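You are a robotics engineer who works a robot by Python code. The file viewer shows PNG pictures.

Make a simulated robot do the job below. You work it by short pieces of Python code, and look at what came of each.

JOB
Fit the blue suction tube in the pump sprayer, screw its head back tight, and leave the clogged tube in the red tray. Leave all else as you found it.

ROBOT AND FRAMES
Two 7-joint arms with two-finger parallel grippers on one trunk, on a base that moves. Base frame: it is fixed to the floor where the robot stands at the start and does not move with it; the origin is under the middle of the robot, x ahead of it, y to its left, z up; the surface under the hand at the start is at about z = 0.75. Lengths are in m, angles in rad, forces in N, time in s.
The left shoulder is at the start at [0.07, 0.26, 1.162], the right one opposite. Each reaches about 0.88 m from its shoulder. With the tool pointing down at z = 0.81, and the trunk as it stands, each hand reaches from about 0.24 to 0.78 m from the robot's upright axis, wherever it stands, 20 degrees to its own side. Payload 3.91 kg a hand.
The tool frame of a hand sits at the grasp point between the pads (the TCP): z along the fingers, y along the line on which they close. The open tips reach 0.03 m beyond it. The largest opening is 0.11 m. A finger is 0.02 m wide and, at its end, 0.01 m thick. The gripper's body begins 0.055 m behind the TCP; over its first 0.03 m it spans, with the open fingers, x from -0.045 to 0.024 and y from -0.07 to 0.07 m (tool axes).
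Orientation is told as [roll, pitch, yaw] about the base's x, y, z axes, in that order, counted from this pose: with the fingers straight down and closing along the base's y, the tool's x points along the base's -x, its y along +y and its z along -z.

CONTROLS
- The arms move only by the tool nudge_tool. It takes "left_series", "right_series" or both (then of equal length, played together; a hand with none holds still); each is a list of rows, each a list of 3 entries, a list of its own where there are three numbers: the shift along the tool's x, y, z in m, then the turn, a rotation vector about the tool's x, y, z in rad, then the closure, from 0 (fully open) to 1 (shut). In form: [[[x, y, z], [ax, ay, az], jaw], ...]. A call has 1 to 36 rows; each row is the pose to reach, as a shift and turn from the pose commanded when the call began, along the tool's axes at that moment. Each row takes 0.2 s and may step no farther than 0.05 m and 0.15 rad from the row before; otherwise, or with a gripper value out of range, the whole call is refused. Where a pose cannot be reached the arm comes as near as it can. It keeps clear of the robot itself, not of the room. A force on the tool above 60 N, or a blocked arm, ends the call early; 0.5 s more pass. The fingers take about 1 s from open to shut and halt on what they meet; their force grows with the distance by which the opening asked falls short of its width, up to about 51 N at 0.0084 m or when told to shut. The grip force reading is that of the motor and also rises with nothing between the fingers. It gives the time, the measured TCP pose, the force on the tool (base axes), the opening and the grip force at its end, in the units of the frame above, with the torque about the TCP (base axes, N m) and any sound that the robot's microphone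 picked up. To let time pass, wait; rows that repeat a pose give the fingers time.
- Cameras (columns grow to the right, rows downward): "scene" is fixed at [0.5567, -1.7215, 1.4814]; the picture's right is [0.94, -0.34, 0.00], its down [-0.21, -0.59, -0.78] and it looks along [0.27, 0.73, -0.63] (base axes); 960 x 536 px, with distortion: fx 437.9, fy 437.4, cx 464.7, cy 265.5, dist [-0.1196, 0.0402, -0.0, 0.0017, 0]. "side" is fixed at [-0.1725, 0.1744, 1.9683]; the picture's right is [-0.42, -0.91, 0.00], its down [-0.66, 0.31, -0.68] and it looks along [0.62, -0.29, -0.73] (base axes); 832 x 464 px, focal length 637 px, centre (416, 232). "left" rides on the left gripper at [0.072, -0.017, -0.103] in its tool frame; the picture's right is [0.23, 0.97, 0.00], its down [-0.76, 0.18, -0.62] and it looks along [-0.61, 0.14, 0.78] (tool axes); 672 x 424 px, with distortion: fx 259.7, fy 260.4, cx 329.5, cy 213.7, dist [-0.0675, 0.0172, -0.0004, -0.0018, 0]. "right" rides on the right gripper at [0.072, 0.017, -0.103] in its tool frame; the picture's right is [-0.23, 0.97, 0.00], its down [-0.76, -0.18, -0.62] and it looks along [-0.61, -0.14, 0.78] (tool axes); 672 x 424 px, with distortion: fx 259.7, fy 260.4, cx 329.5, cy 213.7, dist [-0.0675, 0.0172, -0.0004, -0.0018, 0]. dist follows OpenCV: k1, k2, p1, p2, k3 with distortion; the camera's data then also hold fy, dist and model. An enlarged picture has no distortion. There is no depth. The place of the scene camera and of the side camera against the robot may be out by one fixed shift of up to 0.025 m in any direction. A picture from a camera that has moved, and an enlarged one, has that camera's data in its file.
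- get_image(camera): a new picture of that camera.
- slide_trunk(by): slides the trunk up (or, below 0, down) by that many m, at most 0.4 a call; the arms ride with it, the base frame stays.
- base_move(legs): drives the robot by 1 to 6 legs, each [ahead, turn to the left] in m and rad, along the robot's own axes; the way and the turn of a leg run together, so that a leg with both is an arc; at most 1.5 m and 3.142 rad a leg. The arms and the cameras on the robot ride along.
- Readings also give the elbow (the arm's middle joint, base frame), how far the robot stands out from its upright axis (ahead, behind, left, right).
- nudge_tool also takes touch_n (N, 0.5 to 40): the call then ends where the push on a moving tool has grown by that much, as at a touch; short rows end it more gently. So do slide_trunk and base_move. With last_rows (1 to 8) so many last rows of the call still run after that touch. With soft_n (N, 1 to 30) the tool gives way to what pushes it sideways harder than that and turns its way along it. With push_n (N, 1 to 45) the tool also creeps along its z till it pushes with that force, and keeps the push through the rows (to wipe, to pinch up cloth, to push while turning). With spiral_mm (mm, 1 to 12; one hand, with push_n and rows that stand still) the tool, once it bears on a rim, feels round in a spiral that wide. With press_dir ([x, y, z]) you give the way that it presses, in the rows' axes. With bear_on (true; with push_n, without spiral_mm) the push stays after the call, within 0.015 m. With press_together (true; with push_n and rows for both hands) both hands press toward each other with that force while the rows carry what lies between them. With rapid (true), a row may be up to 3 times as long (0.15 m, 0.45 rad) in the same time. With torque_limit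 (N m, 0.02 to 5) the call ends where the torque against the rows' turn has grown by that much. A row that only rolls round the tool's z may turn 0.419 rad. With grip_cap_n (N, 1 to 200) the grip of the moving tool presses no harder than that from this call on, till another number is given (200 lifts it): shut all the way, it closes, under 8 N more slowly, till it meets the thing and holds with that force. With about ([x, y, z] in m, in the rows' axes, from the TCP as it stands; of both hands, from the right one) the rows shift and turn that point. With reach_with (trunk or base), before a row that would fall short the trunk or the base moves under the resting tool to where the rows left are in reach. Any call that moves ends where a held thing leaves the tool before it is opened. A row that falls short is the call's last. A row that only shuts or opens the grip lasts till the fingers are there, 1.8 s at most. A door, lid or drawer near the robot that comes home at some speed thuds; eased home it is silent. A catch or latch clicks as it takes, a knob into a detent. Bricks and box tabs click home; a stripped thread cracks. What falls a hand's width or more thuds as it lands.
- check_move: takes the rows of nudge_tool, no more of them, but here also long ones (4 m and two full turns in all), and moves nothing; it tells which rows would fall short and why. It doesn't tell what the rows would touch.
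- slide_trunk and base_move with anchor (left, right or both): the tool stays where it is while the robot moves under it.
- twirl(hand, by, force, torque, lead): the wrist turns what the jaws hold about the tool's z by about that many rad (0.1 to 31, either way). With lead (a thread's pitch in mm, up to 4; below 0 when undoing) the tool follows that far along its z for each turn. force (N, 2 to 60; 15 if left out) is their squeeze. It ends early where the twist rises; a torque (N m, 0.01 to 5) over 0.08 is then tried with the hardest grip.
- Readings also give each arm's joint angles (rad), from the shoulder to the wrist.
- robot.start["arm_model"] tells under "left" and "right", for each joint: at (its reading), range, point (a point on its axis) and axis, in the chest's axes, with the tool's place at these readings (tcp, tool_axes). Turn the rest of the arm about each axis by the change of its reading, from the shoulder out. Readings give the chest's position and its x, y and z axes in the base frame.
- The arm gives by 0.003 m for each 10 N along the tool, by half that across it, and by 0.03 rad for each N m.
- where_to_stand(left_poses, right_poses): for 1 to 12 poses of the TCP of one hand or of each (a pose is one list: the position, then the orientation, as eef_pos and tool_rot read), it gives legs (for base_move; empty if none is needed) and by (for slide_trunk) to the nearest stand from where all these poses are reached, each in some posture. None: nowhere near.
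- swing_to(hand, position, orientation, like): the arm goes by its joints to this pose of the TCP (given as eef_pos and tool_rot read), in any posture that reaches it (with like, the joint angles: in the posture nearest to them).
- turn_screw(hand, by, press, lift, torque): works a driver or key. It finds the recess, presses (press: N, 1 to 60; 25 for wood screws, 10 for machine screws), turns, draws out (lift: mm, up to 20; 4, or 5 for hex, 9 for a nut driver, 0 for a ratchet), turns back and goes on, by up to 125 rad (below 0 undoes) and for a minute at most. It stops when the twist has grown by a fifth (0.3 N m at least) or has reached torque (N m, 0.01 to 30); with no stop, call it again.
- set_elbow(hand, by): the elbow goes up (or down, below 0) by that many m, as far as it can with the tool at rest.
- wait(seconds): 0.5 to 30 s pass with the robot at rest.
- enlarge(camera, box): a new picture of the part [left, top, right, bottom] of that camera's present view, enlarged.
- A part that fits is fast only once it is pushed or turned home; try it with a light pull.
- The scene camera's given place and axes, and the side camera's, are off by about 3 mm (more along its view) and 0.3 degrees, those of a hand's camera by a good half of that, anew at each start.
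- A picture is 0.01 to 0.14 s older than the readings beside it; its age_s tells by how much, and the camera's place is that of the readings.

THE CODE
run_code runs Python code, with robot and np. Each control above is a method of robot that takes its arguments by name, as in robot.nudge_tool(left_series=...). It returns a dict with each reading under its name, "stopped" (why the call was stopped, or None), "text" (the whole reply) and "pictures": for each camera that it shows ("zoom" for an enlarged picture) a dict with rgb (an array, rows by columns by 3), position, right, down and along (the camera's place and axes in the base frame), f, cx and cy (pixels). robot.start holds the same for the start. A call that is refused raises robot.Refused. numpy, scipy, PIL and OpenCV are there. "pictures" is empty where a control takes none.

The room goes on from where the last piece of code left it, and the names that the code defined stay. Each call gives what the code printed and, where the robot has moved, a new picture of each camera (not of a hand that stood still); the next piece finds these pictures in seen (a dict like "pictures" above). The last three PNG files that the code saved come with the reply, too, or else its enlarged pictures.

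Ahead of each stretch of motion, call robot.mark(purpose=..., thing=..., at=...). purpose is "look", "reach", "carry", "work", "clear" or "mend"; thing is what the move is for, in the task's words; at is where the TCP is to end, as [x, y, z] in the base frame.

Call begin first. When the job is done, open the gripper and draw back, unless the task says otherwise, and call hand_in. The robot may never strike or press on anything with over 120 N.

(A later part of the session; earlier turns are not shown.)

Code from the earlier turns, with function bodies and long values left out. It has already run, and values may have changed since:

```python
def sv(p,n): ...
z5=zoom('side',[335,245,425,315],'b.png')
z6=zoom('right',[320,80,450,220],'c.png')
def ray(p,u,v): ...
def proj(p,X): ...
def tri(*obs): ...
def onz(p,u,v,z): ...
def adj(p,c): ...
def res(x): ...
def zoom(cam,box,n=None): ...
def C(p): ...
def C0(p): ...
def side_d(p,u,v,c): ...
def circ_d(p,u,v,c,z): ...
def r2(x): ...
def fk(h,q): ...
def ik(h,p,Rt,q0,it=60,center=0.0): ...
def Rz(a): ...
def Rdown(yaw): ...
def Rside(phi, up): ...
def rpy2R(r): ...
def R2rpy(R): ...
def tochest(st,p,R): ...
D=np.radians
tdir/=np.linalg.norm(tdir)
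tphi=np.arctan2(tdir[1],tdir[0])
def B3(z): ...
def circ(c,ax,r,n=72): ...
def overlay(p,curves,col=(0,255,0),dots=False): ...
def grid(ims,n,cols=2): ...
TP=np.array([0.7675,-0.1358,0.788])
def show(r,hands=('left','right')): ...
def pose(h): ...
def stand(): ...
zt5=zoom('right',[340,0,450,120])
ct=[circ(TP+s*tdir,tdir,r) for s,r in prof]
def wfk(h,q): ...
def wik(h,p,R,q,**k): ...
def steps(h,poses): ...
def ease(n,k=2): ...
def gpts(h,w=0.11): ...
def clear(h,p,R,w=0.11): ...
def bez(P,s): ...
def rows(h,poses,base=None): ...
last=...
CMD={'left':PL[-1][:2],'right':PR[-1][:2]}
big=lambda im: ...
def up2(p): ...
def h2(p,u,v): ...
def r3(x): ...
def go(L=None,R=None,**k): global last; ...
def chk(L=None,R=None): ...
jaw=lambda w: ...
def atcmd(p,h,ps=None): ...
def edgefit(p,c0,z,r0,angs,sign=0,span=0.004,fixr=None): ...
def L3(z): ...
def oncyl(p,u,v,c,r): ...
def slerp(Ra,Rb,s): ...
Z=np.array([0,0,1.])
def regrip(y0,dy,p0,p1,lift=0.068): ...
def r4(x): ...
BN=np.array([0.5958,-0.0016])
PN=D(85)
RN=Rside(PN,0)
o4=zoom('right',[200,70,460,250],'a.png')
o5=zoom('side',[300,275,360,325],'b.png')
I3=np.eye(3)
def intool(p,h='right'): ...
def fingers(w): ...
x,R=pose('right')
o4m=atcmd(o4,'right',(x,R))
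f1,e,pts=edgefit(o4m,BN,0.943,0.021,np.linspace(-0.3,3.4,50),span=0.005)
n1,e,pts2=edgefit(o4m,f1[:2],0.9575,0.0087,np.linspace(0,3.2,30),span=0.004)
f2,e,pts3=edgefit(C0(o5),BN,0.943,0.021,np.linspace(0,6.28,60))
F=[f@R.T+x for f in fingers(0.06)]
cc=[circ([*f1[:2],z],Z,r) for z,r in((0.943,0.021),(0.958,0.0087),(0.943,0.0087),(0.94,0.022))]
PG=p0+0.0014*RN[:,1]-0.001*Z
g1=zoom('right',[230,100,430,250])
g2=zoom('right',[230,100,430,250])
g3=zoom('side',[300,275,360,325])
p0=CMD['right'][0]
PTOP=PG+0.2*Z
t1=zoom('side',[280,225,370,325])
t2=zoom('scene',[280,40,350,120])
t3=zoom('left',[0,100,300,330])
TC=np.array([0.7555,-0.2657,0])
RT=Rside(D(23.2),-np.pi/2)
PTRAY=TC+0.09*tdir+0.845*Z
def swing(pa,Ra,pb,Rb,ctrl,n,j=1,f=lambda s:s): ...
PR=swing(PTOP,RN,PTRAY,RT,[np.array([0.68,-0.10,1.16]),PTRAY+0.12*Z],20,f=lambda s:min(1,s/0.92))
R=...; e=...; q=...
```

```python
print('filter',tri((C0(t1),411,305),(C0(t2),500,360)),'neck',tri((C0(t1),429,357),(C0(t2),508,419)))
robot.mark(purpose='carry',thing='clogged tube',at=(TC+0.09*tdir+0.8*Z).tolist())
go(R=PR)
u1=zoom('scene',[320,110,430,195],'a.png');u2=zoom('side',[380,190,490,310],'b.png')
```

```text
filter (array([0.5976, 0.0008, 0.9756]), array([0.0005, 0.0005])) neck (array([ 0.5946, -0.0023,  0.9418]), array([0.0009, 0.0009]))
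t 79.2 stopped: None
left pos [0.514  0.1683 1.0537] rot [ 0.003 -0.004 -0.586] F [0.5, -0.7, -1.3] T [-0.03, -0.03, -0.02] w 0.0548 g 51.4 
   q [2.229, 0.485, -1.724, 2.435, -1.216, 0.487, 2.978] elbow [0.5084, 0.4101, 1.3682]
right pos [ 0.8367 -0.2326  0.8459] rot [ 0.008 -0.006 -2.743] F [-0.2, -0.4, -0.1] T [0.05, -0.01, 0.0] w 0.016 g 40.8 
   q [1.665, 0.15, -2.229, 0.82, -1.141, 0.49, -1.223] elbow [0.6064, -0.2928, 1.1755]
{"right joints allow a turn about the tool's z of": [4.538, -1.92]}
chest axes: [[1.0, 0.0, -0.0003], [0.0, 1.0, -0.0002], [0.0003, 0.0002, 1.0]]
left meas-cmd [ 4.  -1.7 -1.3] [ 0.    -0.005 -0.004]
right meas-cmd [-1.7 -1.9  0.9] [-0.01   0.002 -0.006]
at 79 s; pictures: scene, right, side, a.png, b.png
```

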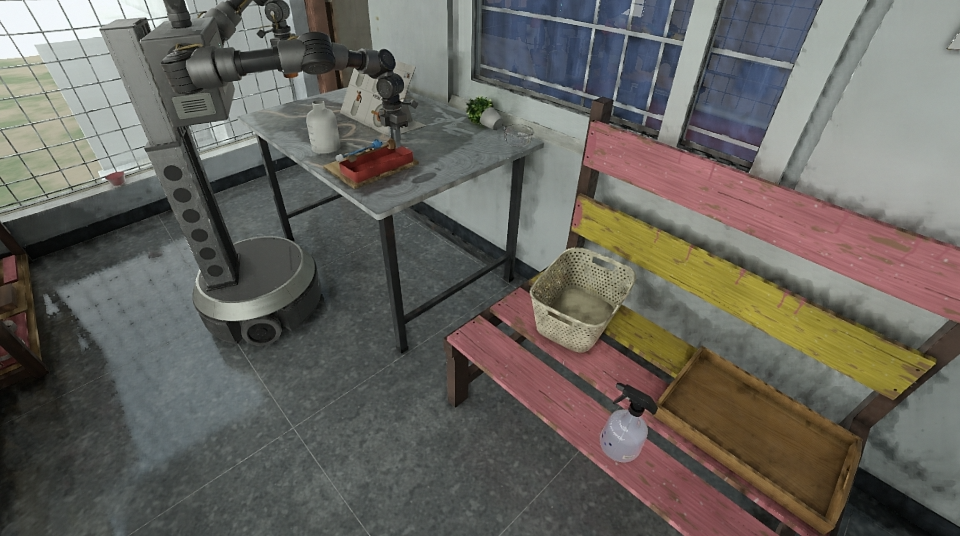

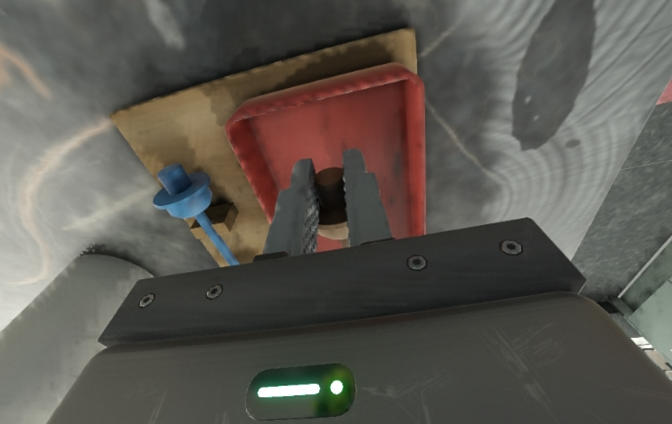

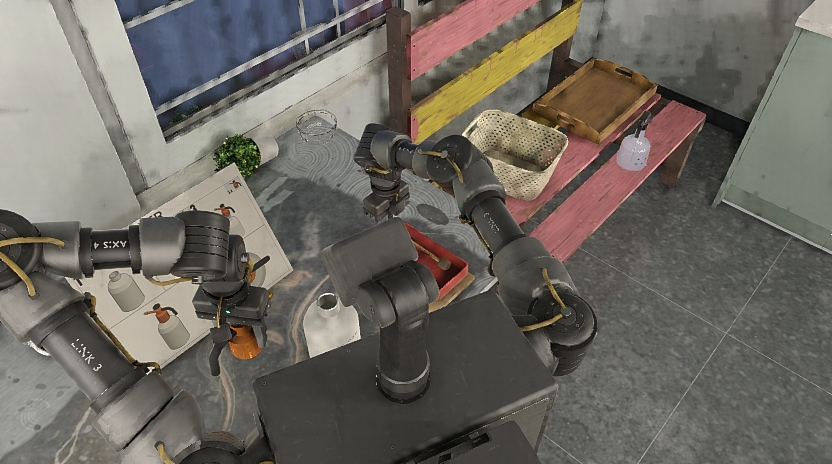

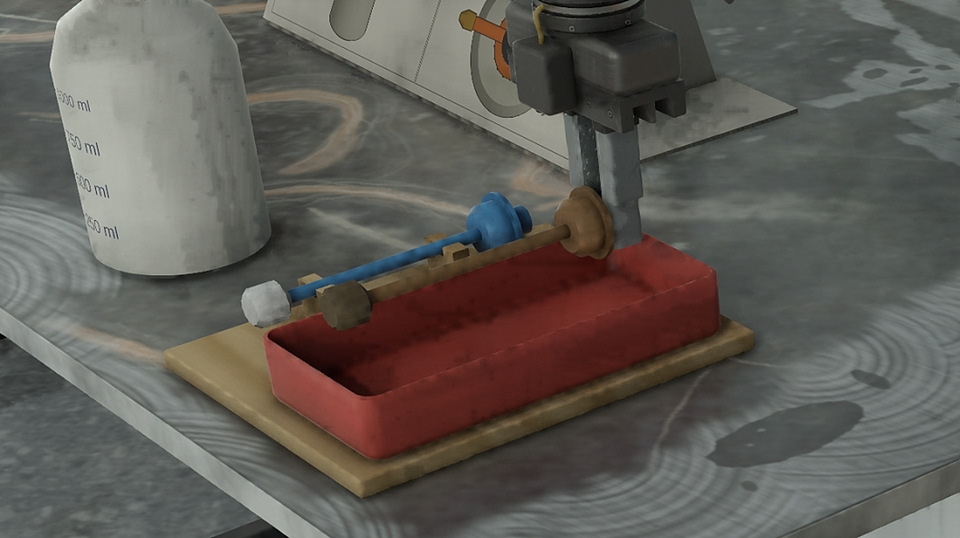

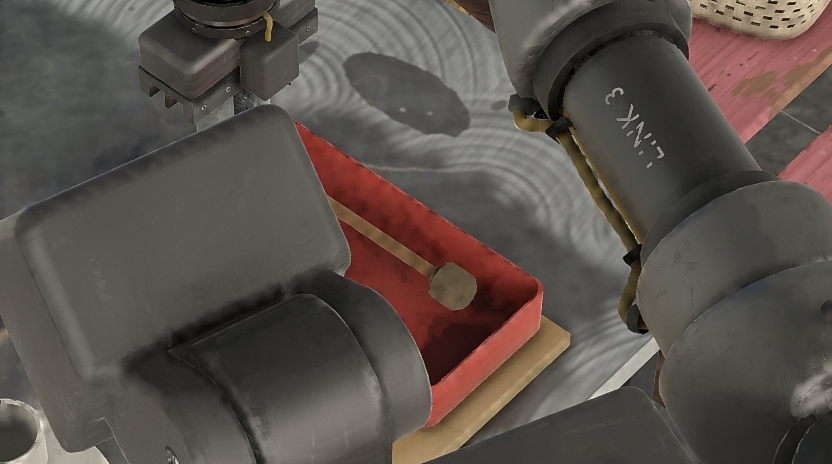

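```python
f=tri((C0(u1),346,305),(C0(u2),453,287));print('filter',f,'along tray',(f[0]-TC)@tdir)
v1=zoom('right',[120,140,270,275]);v1=atcmd(v1,'right',pose('right'))
p0=CMD['right'][0];RT2=Rside(D(23.2),D(-88))
P1=np.r_[p0[:2],0.806];P2=np.r_[p0[:2],0.796]
PR=[(bez([p0,P1],s_),slerp(RT,RT2,s_),1) for s_ in ease(5,2)]
if chk(R=PR+[(P2,RT2,1)]):
    go(R=PR)
    go(R=[(bez([P1,P2],s_),RT2,1) for s_ in(.25,.5,.75,1)],touch_n=2.5)
v2=zoom('right',[60,150,260,290]);v2=atcmd(v2,'right',pose('right'))
grid([overlay(p,ct,dots=True) for p in (v1,v2)],'a.png');u1=zoom('scene',[320,110,430,195],'b.png')
```

```text
filter (array([ 0.6671, -0.3023,  0.8287]), array([0., 0.])) along tray -0.09568583797244613
every row is in reach
t 80.6 stopped: None
left pos [0.5139 0.1678 1.0538] rot [ 0.003 -0.004 -0.586] F [0.3, 0.6, -0.5] T [0.0, 0.0, 0.02] w 0.0548 g 50.8 
   q [2.229, 0.485, -1.724, 2.435, -1.216, 0.487, 2.979] elbow [0.5084, 0.4101, 1.3682]
right pos [ 0.835  -0.2319  0.8056] rot [ 0.004  0.022 -2.743] F [-0.7, -0.6, 0.2] T [0.02, -0.02, -0.01] w 0.016 g 40.4 
   q [1.595, 0.168, -2.21, 0.824, -1.068, 0.419, -1.206] elbow [0.6059, -0.3017, 1.1472]
{"right joints allow a turn about the tool's z of": [4.712, -2.094]}
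chest axes: [[1.0, 0.0, -0.0003], [0.0, 1.0, 0.0003], [0.0003, -0.0003, 1.0]]
left meas-cmd [ 3.9 -2.2 -1.2] [ 0.    -0.005 -0.004]
right meas-cmd [-3.4 -1.2 -0.4] [-0.009  0.01  -0.006]
t 81.6 stopped: stopped in row 3 (right hand): the force on the tool changed by as much as was asked; the commanded pose now lies on the row's line, as far along as the tool got
left pos [0.5137 0.1681 1.0537] rot [ 0.003 -0.004 -0.586] F [-0.2, -0.4, -0.7] T [-0.01, 0.01, -0.01] w 0.0548 g 50.4 
   q [2.229, 0.485, -1.724, 2.435, -1.216, 0.487, 2.979] elbow [0.5084, 0.4101, 1.3682]
right pos [ 0.8369 -0.2323  0.8047] rot [ 0.008  0.025 -2.742] F [0.2, -1.2, 0.4] T [-0.01, -0.02, 0.04] w 0.016 g 40.9 
   q [1.592, 0.166, -2.211, 0.817, -1.066, 0.422, -1.208] elbow [0.6098, -0.2977, 1.1468]
{"right joints allow a turn about the tool's z of": [4.712, -2.094], 'stopped in row 3 (right hand)': "the force on the tool changed by as much as was asked; the commanded pose now lies on the row's line, as far along as the tool got"}
stopped in row 3 (right hand): the force on the tool changed by as much as was asked; the commanded pose now lies on the row's line, as far along as the tool got
left meas-cmd [ 3.7 -1.9 -1.3] [ 0.    -0.005 -0.004]
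right meas-cmd [0. 0. 0.] [0. 0. 0.]
at 82 s; pictures: scene, right, side, a.png, b.png
```

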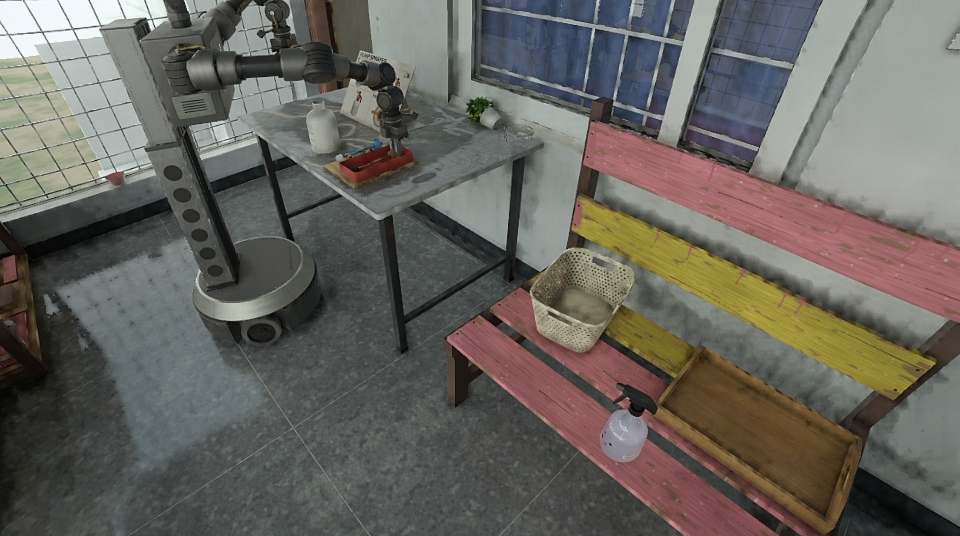

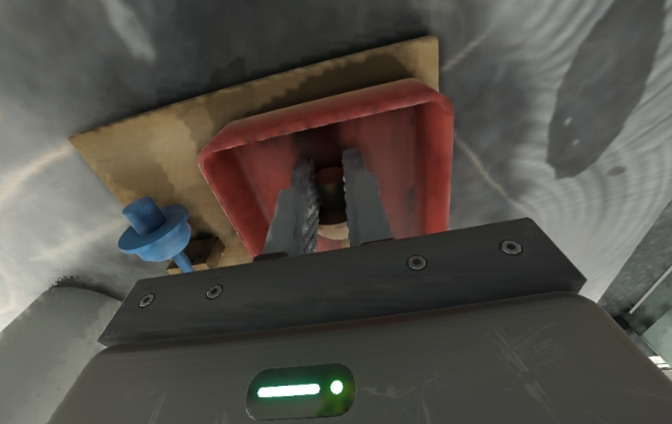

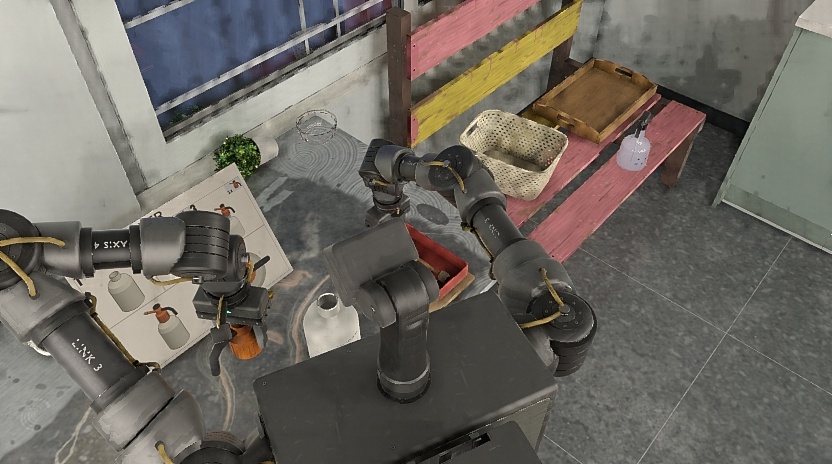

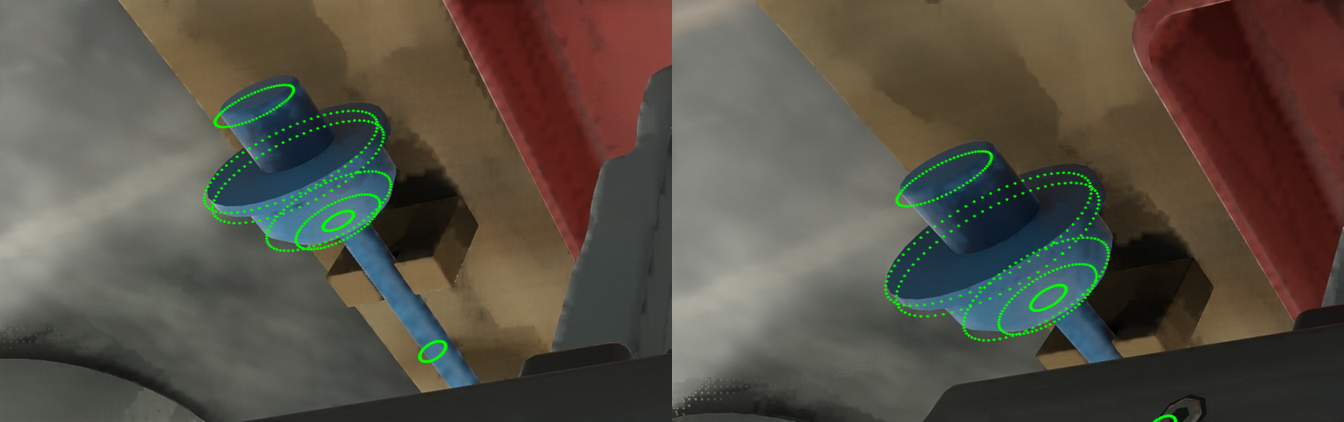

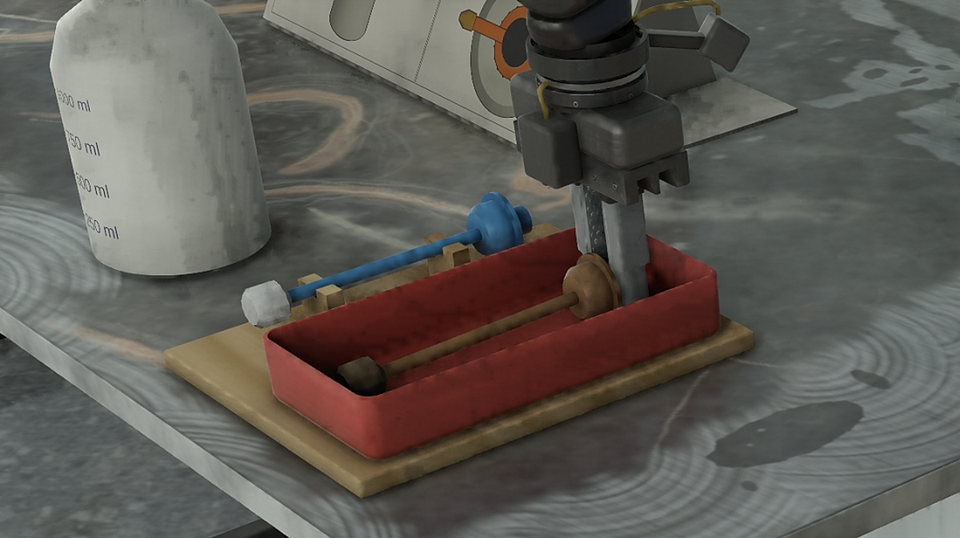

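```python
p0,Ra=CMD['right'];RB=Rside(tphi,-np.pi/2)
PB=TP+0.035*tdir+0.001*RB[:,1];PB[2]=0.812
robot.mark(purpose='clear',thing='clogged tube',at=(p0+0.04*Z).tolist())
j=jaw(0.05)
go(R=[(p0,Ra,jaw(0.04)),(p0+0.006*Z+0.002*tdir,Ra,jaw(0.04)),(p0+0.022*Z+0.003*tdir,Ra,jaw(0.04)),(p0+0.038*Z+0.003*tdir,Ra,jaw(0.04))])
robot.mark(purpose='reach',thing='blue suction tube',at=PB.tolist())
p1=CMD['right'][0]
PR=[(bez([p1,p1+0.025*Z,PB+0.075*Z,PB],s_),slerp(Ra,RB,s_),jaw(0.04+0.01*s_)) for s_ in ease(10,2)]
if chk(R=PR): go(R=PR)
w1=atcmd(zoom('right',[240,110,430,250]),'right',pose('right'));w2=zoom('scene',[320,110,430,195],'b.png')
x,R=pose('right');grid([overlay(up2(w1),ct+[f@R.T+x for f in fingers(0.05)])],'a.png',1)
```

```text
t 83.0 stopped: None
left pos [0.5136 0.1681 1.0538] rot [ 0.003 -0.004 -0.586] F [0.9, 0.6, -0.5] T [-0.01, 0.02, 0.03] w 0.0548 g 50.4 
   q [2.229, 0.485, -1.724, 2.435, -1.216, 0.487, 2.979] elbow [0.5084, 0.4101, 1.3682]
right pos [ 0.8412 -0.2309  0.8427] rot [ 0.008  0.025 -2.742] F [-0.8, -0.2, 0.5] T [0.0, 0.0, 0.01] w 0.0401 g 0.0 
   q [1.66, 0.166, -2.206, 0.838, -1.117, 0.454, -1.213] elbow [0.6056, -0.2977, 1.1724]
{"right joints allow a turn about the tool's z of": [4.538, -2.094]}
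chest axes: [[1.0, 0.0, 0.0], [0.0, 1.0, -0.0001], [0.0, 0.0001, 1.0]]
left meas-cmd [ 3.6 -1.9 -1.2] [ 0.    -0.005 -0.004]
right meas-cmd [1.5 0.2 0. ] [0. 0. 0.]
every row is in reach
t 85.4 stopped: None
left pos [0.5139 0.1681 1.0538] rot [ 0.003 -0.004 -0.586] F [0.1, 0.9, -0.4] T [-0.01, 0.02, -0.01] w 0.0548 g 50.5 
   q [2.229, 0.485, -1.724, 2.435, -1.216, 0.487, 2.979] elbow [0.5084, 0.4101, 1.3682]
right pos [ 0.7989 -0.1219  0.8118] rot [-0.001  0.008 -2.744] F [-0.3, 0.2, -0.5] T [0.01, -0.02, -0.02] w 0.0489 g 0.0 
   q [1.606, 0.051, -2.094, 0.967, -1.141, 0.314, -0.991] elbow [0.6107, -0.2503, 1.1566]
{"right joints allow a turn about the tool's z of": [4.189, -2.269]}
chest axes: [[1.0, 0.0, -0.0002], [0.0, 1.0, -0.0001], [0.0002, 0.0001, 1.0]]
left meas-cmd [ 3.9 -1.9 -1.2] [ 0.    -0.005 -0.004]
right meas-cmd [-1.2  1.2 -0.2] [ 0.004 -0.007 -0.002]
at 85 s; pictures: scene, right, side, b.png, a.png
```

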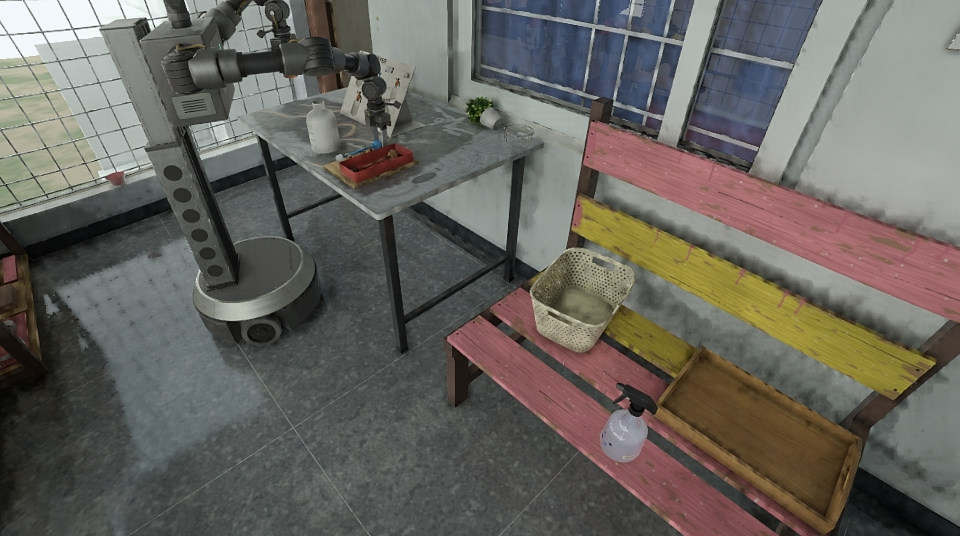

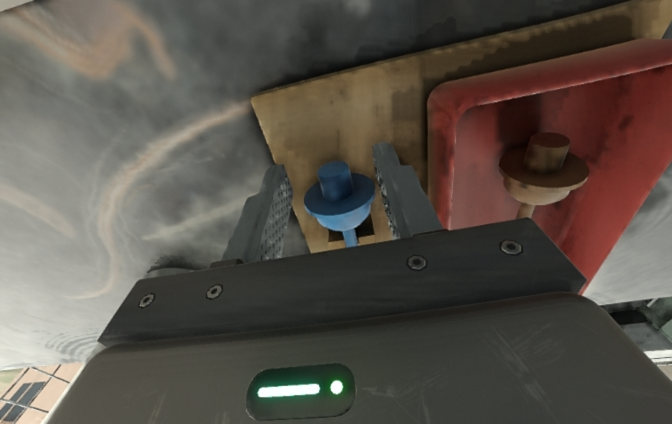

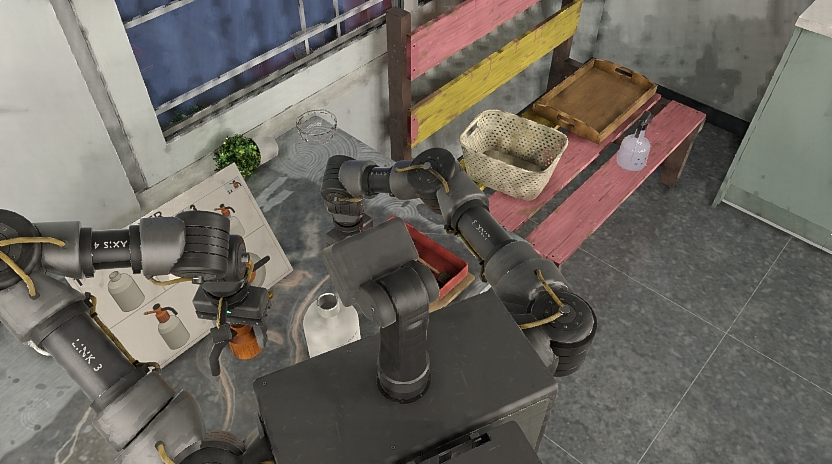

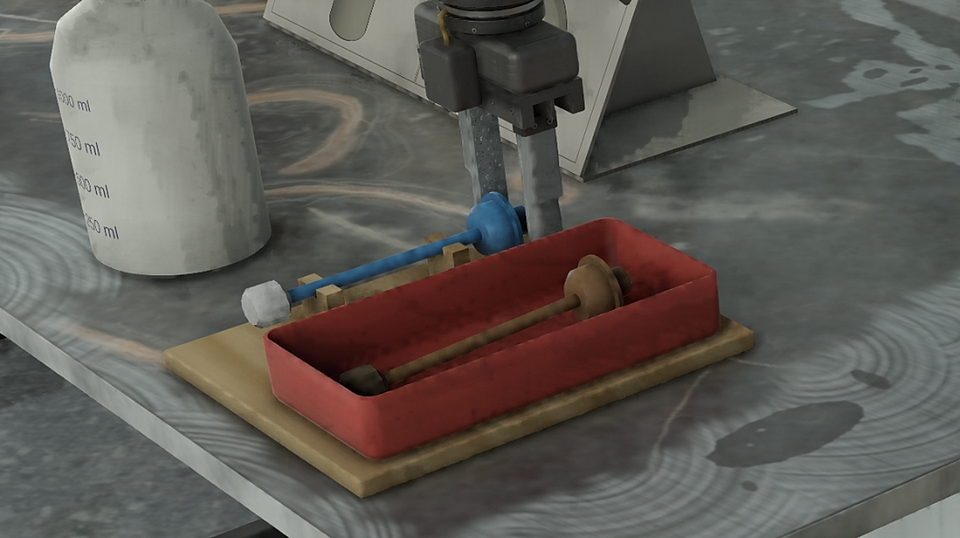

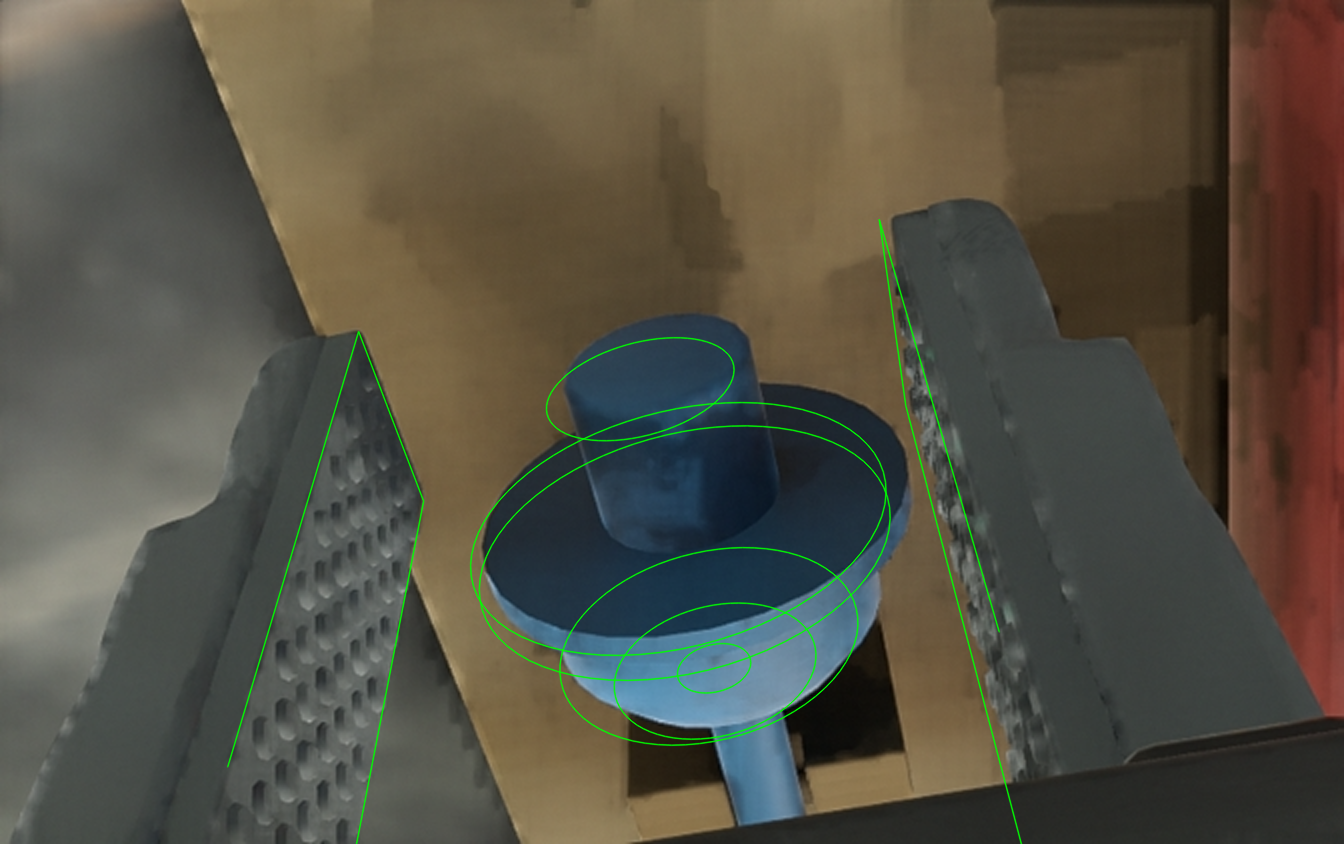

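```python
RV=np.array([[0,1,0],[0,0,1],[1,0,0.]])  # tool (x,y,z) -> (y,z,x): tube axis up
def flange_in_tool(p,c0,angs=np.linspace(0,6.28,70)):
    q=atcmd(p,'right',(np.zeros(3),RV));xx=-0.013;c=np.array(c0)
    for it in range(3):
        f,e,pts=edgefit(q,c,xx,0.0215,angs,span=0.003)
        k=0.0215/f[2];X=q['position']+k*(np.r_[f[:2],xx]-q['position']);c=X[:2];xx=X[2]
    return np.array([xx,*c]),e,overlay(q,[pts],dots=True)
a,e,i1=flange_in_tool(w1,[0.003,0.025]);print('blue',a,e)
b,e,i2=flange_in_tool(o4,[0.002,0.0168],np.linspace(-0.6,3.7,60));print('old',b,e)
grid([i1,i2],'a.png')
# tube direction from its two ends in the best earlier views
print('tube slope',(0.7876-0.7889)/0.15)
for p,uvs in((C0(zt5),[(192,0),(343,290)]),(C0(z6),[(270,133),(390,322)]),(C0(z5),[(572,352),(307,160)])):
    A_,B_=[onz(p,*uv,0.7885) for uv in uvs];print(np.degrees(np.arctan2(*(B_-A_)[[1,0]])))
print('board',np.degrees(np.arctan2(-0.0704+0.1792,0.8217-0.5662)),'tool x',pose('right')[1][:,0],np.degrees(np.arctan2(*pose('right')[1][[1,0],0])))
```

```text
blue [-0.0131  0.0025  0.0258] 0.08084060485162234
old [-0.0128  0.002   0.0167] 0.07993854243207484
tube slope -0.008666666666667194
23.70821019810791
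22.693774941324982
23.382725545655894
board 23.06584247957489 tool x [0.922  0.3872 0.008 ] 22.780381016102098
at 85 s; pictures: a.png
```

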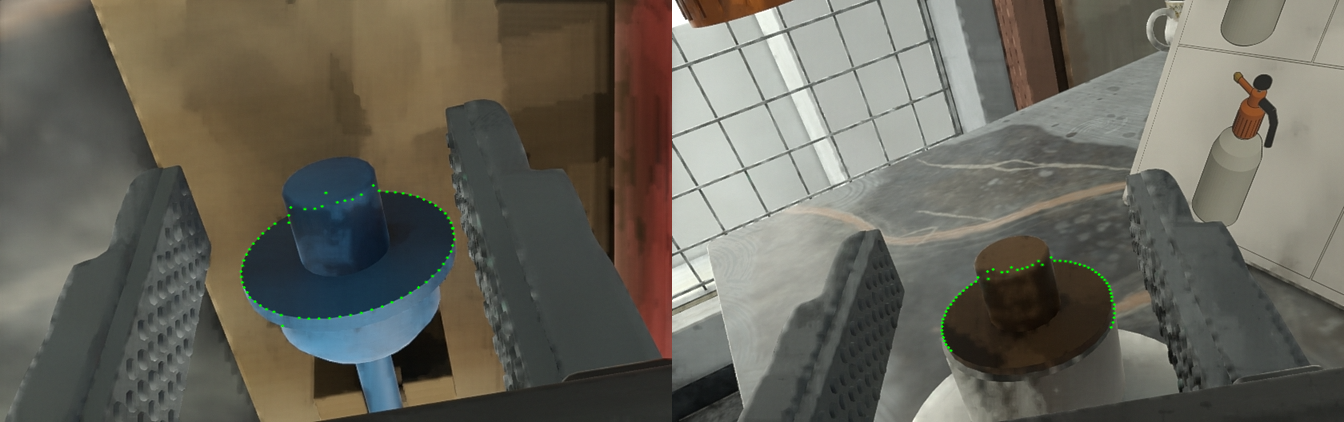

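```python
CMD['right']=(CMD['right'][0],pose('right')[1]);p0,Ra=CMD['right'];RB=Rside(D(23.2),-np.pi/2)
PB=p0+Ra@[-0.0008,0.002,0.009]
robot.mark(purpose='reach',thing='blue suction tube',at=PB.tolist())
go(R=[(bez([p0,PB],0.6),RB,jaw(0.045)),(PB,RB,jaw(0.036)),(PB,RB,1),(PB,RB,1)])
g4=zoom('right',[230,100,430,250])
assert 0.013<last['right_width']<0.02
robot.mark(purpose='carry',thing='blue suction tube',at=PTOP.tolist())
go(R=[(PB+dz*Z,RB,1) for dz in(0.004,0.013,0.028,0.045)])
g5=zoom('right',[230,100,430,250]);grid([g2['rgb'],g4['rgb'],g5['rgb']],'a.png');w2=zoom('scene',[320,110,430,195],'b.png')
p1=CMD['right'][0];PT2=np.array([0.5955,-0.018,1.1555]);RN2=Rside(PN,0)
PR=swing(p1,RB,PT2,RN2,[p1+np.array([0,-0.02,0.15]),np.array([0.66,-0.09,1.175])],21,f=lambda s:s)
q=np.array(last['right_joint angles']);print(steps('right',PR))
for p,R,j in PR:
    q,e,m=wik('right',p,R,q);f=p+R@[-0.195,0,0.016];print(p,'filter',f,round(np.linalg.norm(f[:2]-BN),3),np.round(q,2),round(e,4))
chk(R=PR)
```

```text
t 87.3 stopped: None
left pos [0.5138 0.1681 1.0537] rot [ 0.003 -0.004 -0.586] F [0.4, 0.0, -0.7] T [0.02, 0.01, 0.0] w 0.0548 g 51.6 
   q [2.229, 0.485, -1.724, 2.435, -1.216, 0.487, 2.979] elbow [0.5084, 0.4101, 1.3682]
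right pos [ 0.7992 -0.1271  0.8034] rot [-0.003 -0.007 -2.733] F [-1.0, -0.4, -0.3] T [0.02, -0.01, 0.0] w 0.0156 g 39.7 
   q [1.59, 0.04, -2.112, 0.932, -1.138, 0.333, -1.019] elbow [0.6077, -0.2475, 1.1484]
{'left_mean force': [-0.12, 0.08, -0.83], 'right_mean force': [0.03, 0.05, -0.26], "right joints allow a turn about the tool's z of": [4.189, -2.269]}
chest axes: [[1.0, 0.0, -0.0002], [0.0, 1.0, 0.0], [0.0002, 0.0, 1.0]]
left meas-cmd [ 3.8 -1.9 -1.3] [ 0.    -0.005 -0.004]
right meas-cmd [-1.  -1.9  0.4] [-0.     0.008  0.004]
t 88.5 stopped: None
left pos [0.5136 0.1682 1.0538] rot [ 0.003 -0.004 -0.586] F [0.4, 0.0, -1.2] T [0.0, -0.05, 0.03] w 0.0548 g 50.8 
   q [2.229, 0.485, -1.724, 2.435, -1.216, 0.487, 2.979] elbow [0.5084, 0.4101, 1.3682]
right pos [ 0.7992 -0.1278  0.8476] rot [-0.003 -0.007 -2.733] F [-0.2, 0.0, 0.7] T [0.0, -0.04, -0.03] w 0.0156 g 39.9 
   q [1.669, 0.065, -2.079, 0.997, -1.194, 0.354, -1.005] elbow [0.6092, -0.2552, 1.1835]
{"right joints allow a turn about the tool's z of": [4.189, -2.269]}
chest axes: [[1.0, 0.0, 0.0], [0.0, 1.0, -0.0002], [0.0, 0.0002, 1.0]]
left meas-cmd [ 3.6 -1.8 -1.2] [ 0.    -0.005 -0.004]
right meas-cmd [-1.  -2.6 -0.4] [-0.     0.008  0.004]
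[0.025 0.097]
[ 0.8001 -0.1262  0.8559] filter [ 0.6223 -0.2052  0.8351] 0.205 [ 1.68  0.1  -2.05  1.05 -1.18  0.32 -0.99] 0.0
[ 0.7991 -0.1278  0.8719] filter [ 0.6246 -0.2108  0.8414] 0.211 [ 1.71  0.16 -2.01  1.15 -1.15  0.29 -0.99] 0.0
[ 0.7958 -0.1291  0.896 ] filter [ 0.627  -0.2171  0.8509] 0.218 [ 1.74  0.25 -1.96  1.28 -1.11  0.25 -0.98] 0.0
[ 0.7906 -0.1293  0.9202] filter [ 0.6284 -0.2209  0.8604] 0.222 [ 1.77  0.33 -1.91  1.4  -1.07  0.21 -0.99] 0.0
[ 0.7836 -0.1284  0.9442] filter [ 0.6289 -0.2224  0.87  ] 0.223 [ 1.8   0.41 -1.87  1.5  -1.03  0.19 -1.  ] 0.0
[ 0.775  -0.1264  0.968 ] filter [ 0.6286 -0.2214  0.8795] 0.222 [ 1.82  0.48 -1.83  1.6  -0.98  0.17 -1.01] 0.0
[ 0.7651 -0.1235  0.9911] filter [ 0.6276 -0.2181  0.8889] 0.219 [ 1.83  0.54 -1.79  1.68 -0.94  0.16 -1.02] 0.0
[ 0.7539 -0.1196  1.0136] filter [ 0.6261 -0.2125  0.8982] 0.213 [ 1.84  0.6  -1.75  1.76 -0.9   0.15 -1.03] 0.0
[ 0.7418 -0.1148  1.0351] filter [ 0.6241 -0.2046  0.9071] 0.205 [ 1.84  0.65 -1.71  1.83 -0.85  0.14 -1.05] 0.0
[ 0.7288 -0.1092  1.0556] filter [ 0.6218 -0.1946  0.9158] 0.195 [ 1.84  0.7  -1.68  1.9  -0.79  0.13 -1.06] 0.0
[ 0.7152 -0.1028  1.0747] filter [ 0.6192 -0.1826  0.924 ] 0.182 [ 1.84  0.74 -1.64  1.96 -0.74  0.12 -1.08] 0.0
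[ 0.7011 -0.0957  1.0923] filter [ 0.6164 -0.1686  0.9317] 0.168 [ 1.82  0.78 -1.61  2.02 -0.68  0.11 -1.1 ] 0.0
[ 0.6868 -0.0878  1.1082] filter [ 0.6134 -0.1527  0.9389] 0.152 [ 1.8   0.81 -1.58  2.07 -0.61  0.1  -1.13] 0.0
[ 0.6725 -0.0793  1.1222] filter [ 0.6105 -0.1352  0.9452] 0.134 [ 1.78  0.83 -1.55  2.12 -0.54  0.09 -1.16] 0.0
[ 0.6582 -0.0703  1.1341] filter [ 0.6076 -0.116   0.9508] 0.115 [ 1.75  0.85 -1.53  2.16 -0.47  0.07 -1.2 ] 0.0
[ 0.6443 -0.0607  1.1438] filter [ 0.6048 -0.0955  0.9553] 0.094 [ 1.71  0.86 -1.5   2.19 -0.39  0.05 -1.25] 0.0
[ 0.6309 -0.0506  1.1509] filter [ 0.6023 -0.0736  0.9587] 0.072 [ 1.66  0.86 -1.49  2.22 -0.31  0.03 -1.31] 0.0
[ 0.6181 -0.0401  1.1554] filter [ 0.6001 -0.0507  0.9609] 0.049 [ 1.61  0.85 -1.47  2.25 -0.23  0.02 -1.39] 0.0
[ 0.6063 -0.0292  1.157 ] filter [ 0.5982 -0.0268  0.9615] 0.025 [ 1.55  0.83 -1.47  2.26 -0.15  0.02 -1.48] 0.0
[ 0.599  -0.0218  1.1563] filter [ 0.5973 -0.0104  0.961 ] 0.009 [ 1.51  0.81 -1.46  2.27 -0.1   0.02 -1.55] 0.0
[ 0.5955 -0.018   1.1555] filter [ 0.5969 -0.0021  0.9605] 0.001 [ 1.48  0.81 -1.46  2.27 -0.08  0.02 -1.59] 0.0
every row is in reach
at 89 s; pictures: scene, right, side, a.png, b.png
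```

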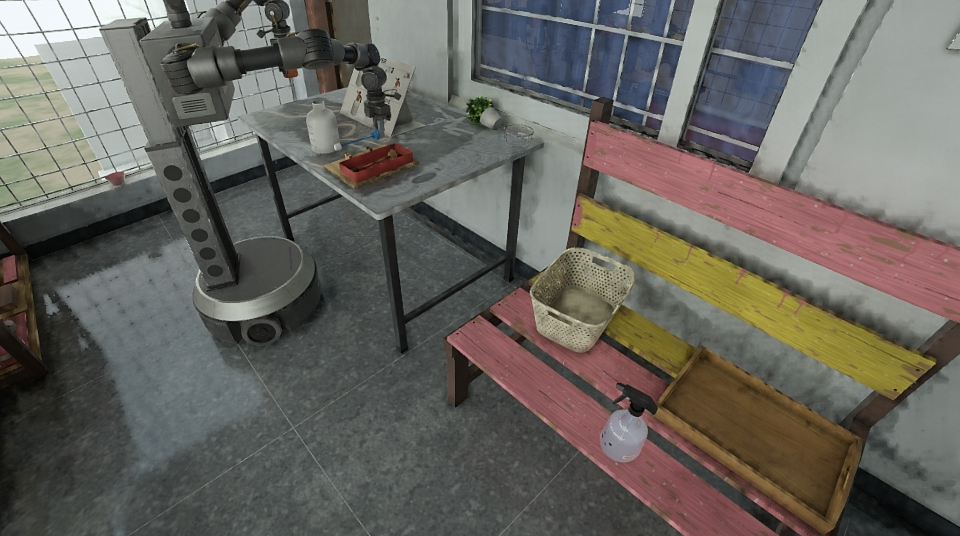

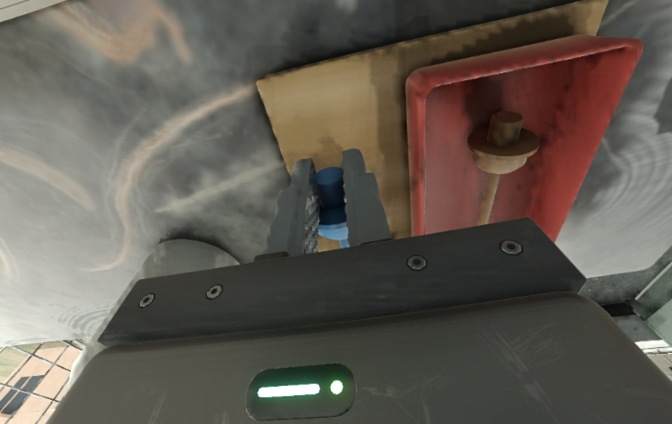

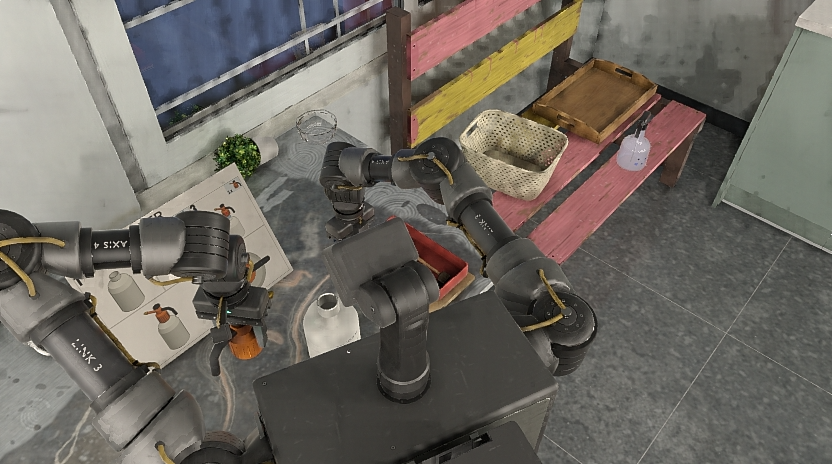

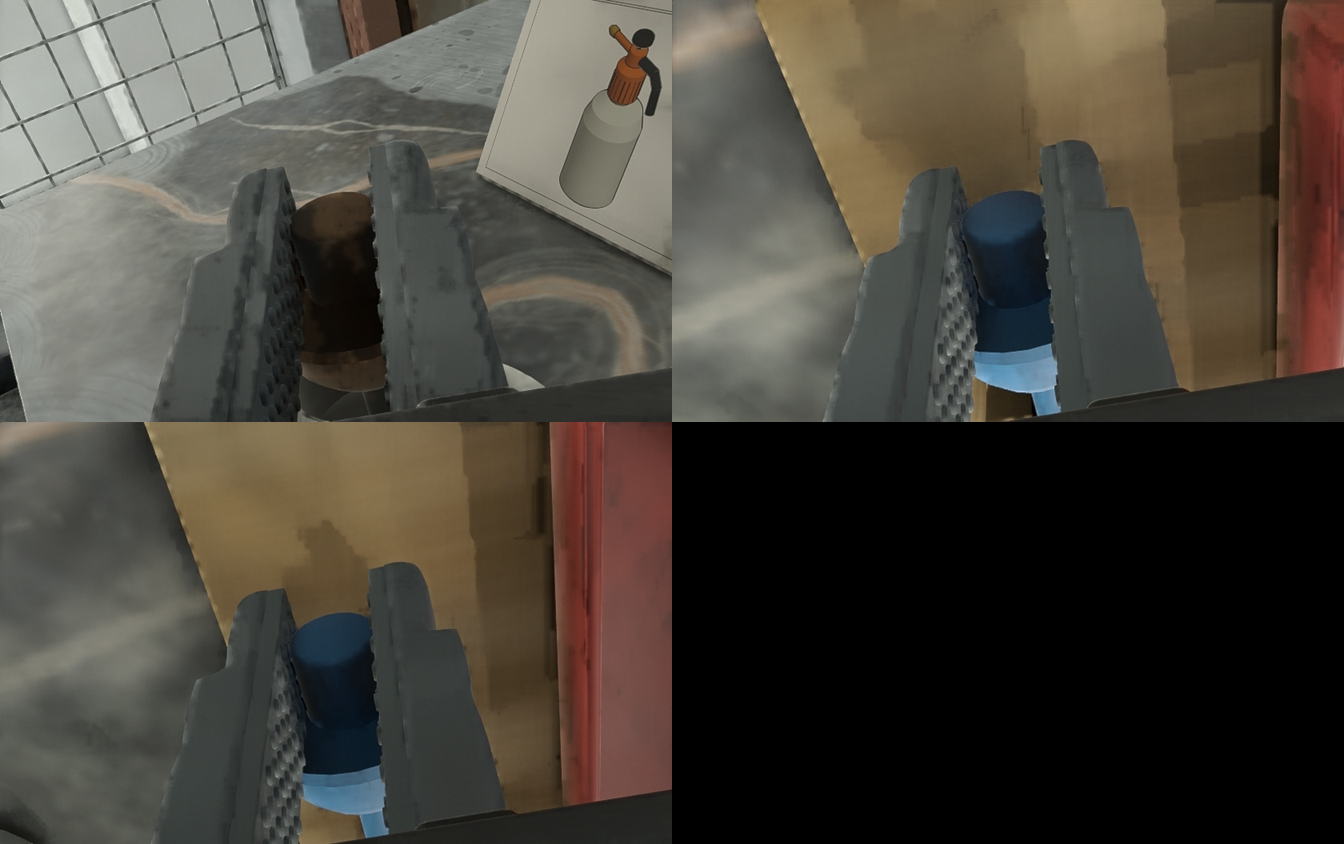

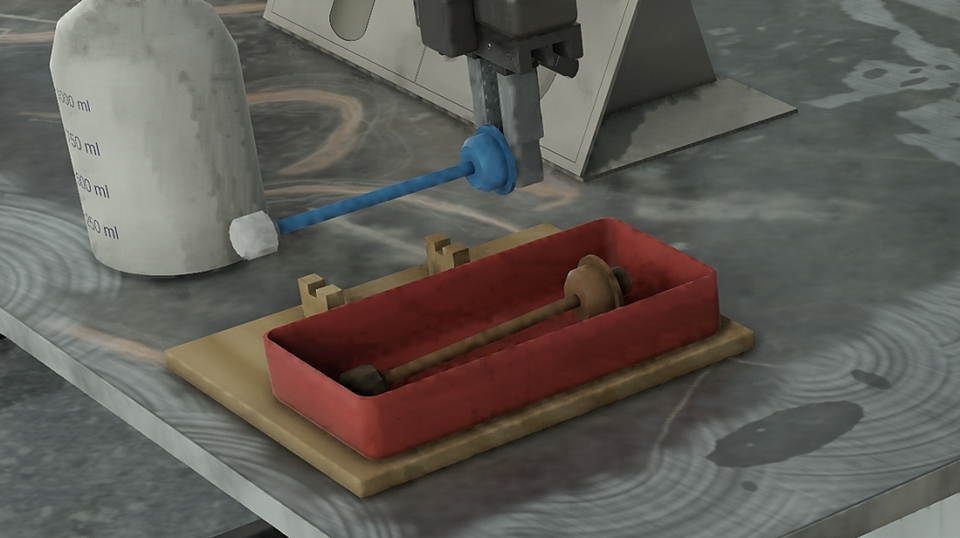

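```python
robot.mark(purpose='carry',thing='blue suction tube',at=PT2.tolist())
go(R=PR)
t4=zoom('side',[280,225,370,325]);t5=zoom('scene',[280,40,350,120])
sv(t4,'a.png');sv(t5,'b.png')
```

```text
t 93.2 stopped: None
left pos [0.5139 0.1682 1.0536] rot [ 0.003 -0.004 -0.586] F [0.1, 0.3, -1.4] T [-0.02, 0.03, 0.0] w 0.0548 g 51.4 
   q [2.215, 0.482, -1.731, 2.442, -1.215, 0.468, 2.983] elbow [0.5115, 0.408, 1.3709]
right pos [ 0.597  -0.0162  1.1579] rot [-1.178  1.561 -2.831] F [-0.2, -0.5, 0.1] T [0.0, 0.02, 0.01] w 0.0156 g 40.4 
   q [1.477, 0.801, -1.464, 2.264, -0.077, 0.028, -1.588] elbow [0.5153, -0.5086, 1.1402]
{"right joints allow a turn about the tool's z of": [4.538, -1.396]}
chest axes: [[1.0, -0.0001, -0.0003], [0.0001, 1.0, -0.0002], [0.0003, 0.0002, 1.0]]
left meas-cmd [ 3.9 -1.8 -1.4] [ 0.    -0.005 -0.004]
right meas-cmd [1.5 1.8 2.4] [-0.003  0.009  0.005]
at 93 s; pictures: scene, right, side, a.png, b.png
```

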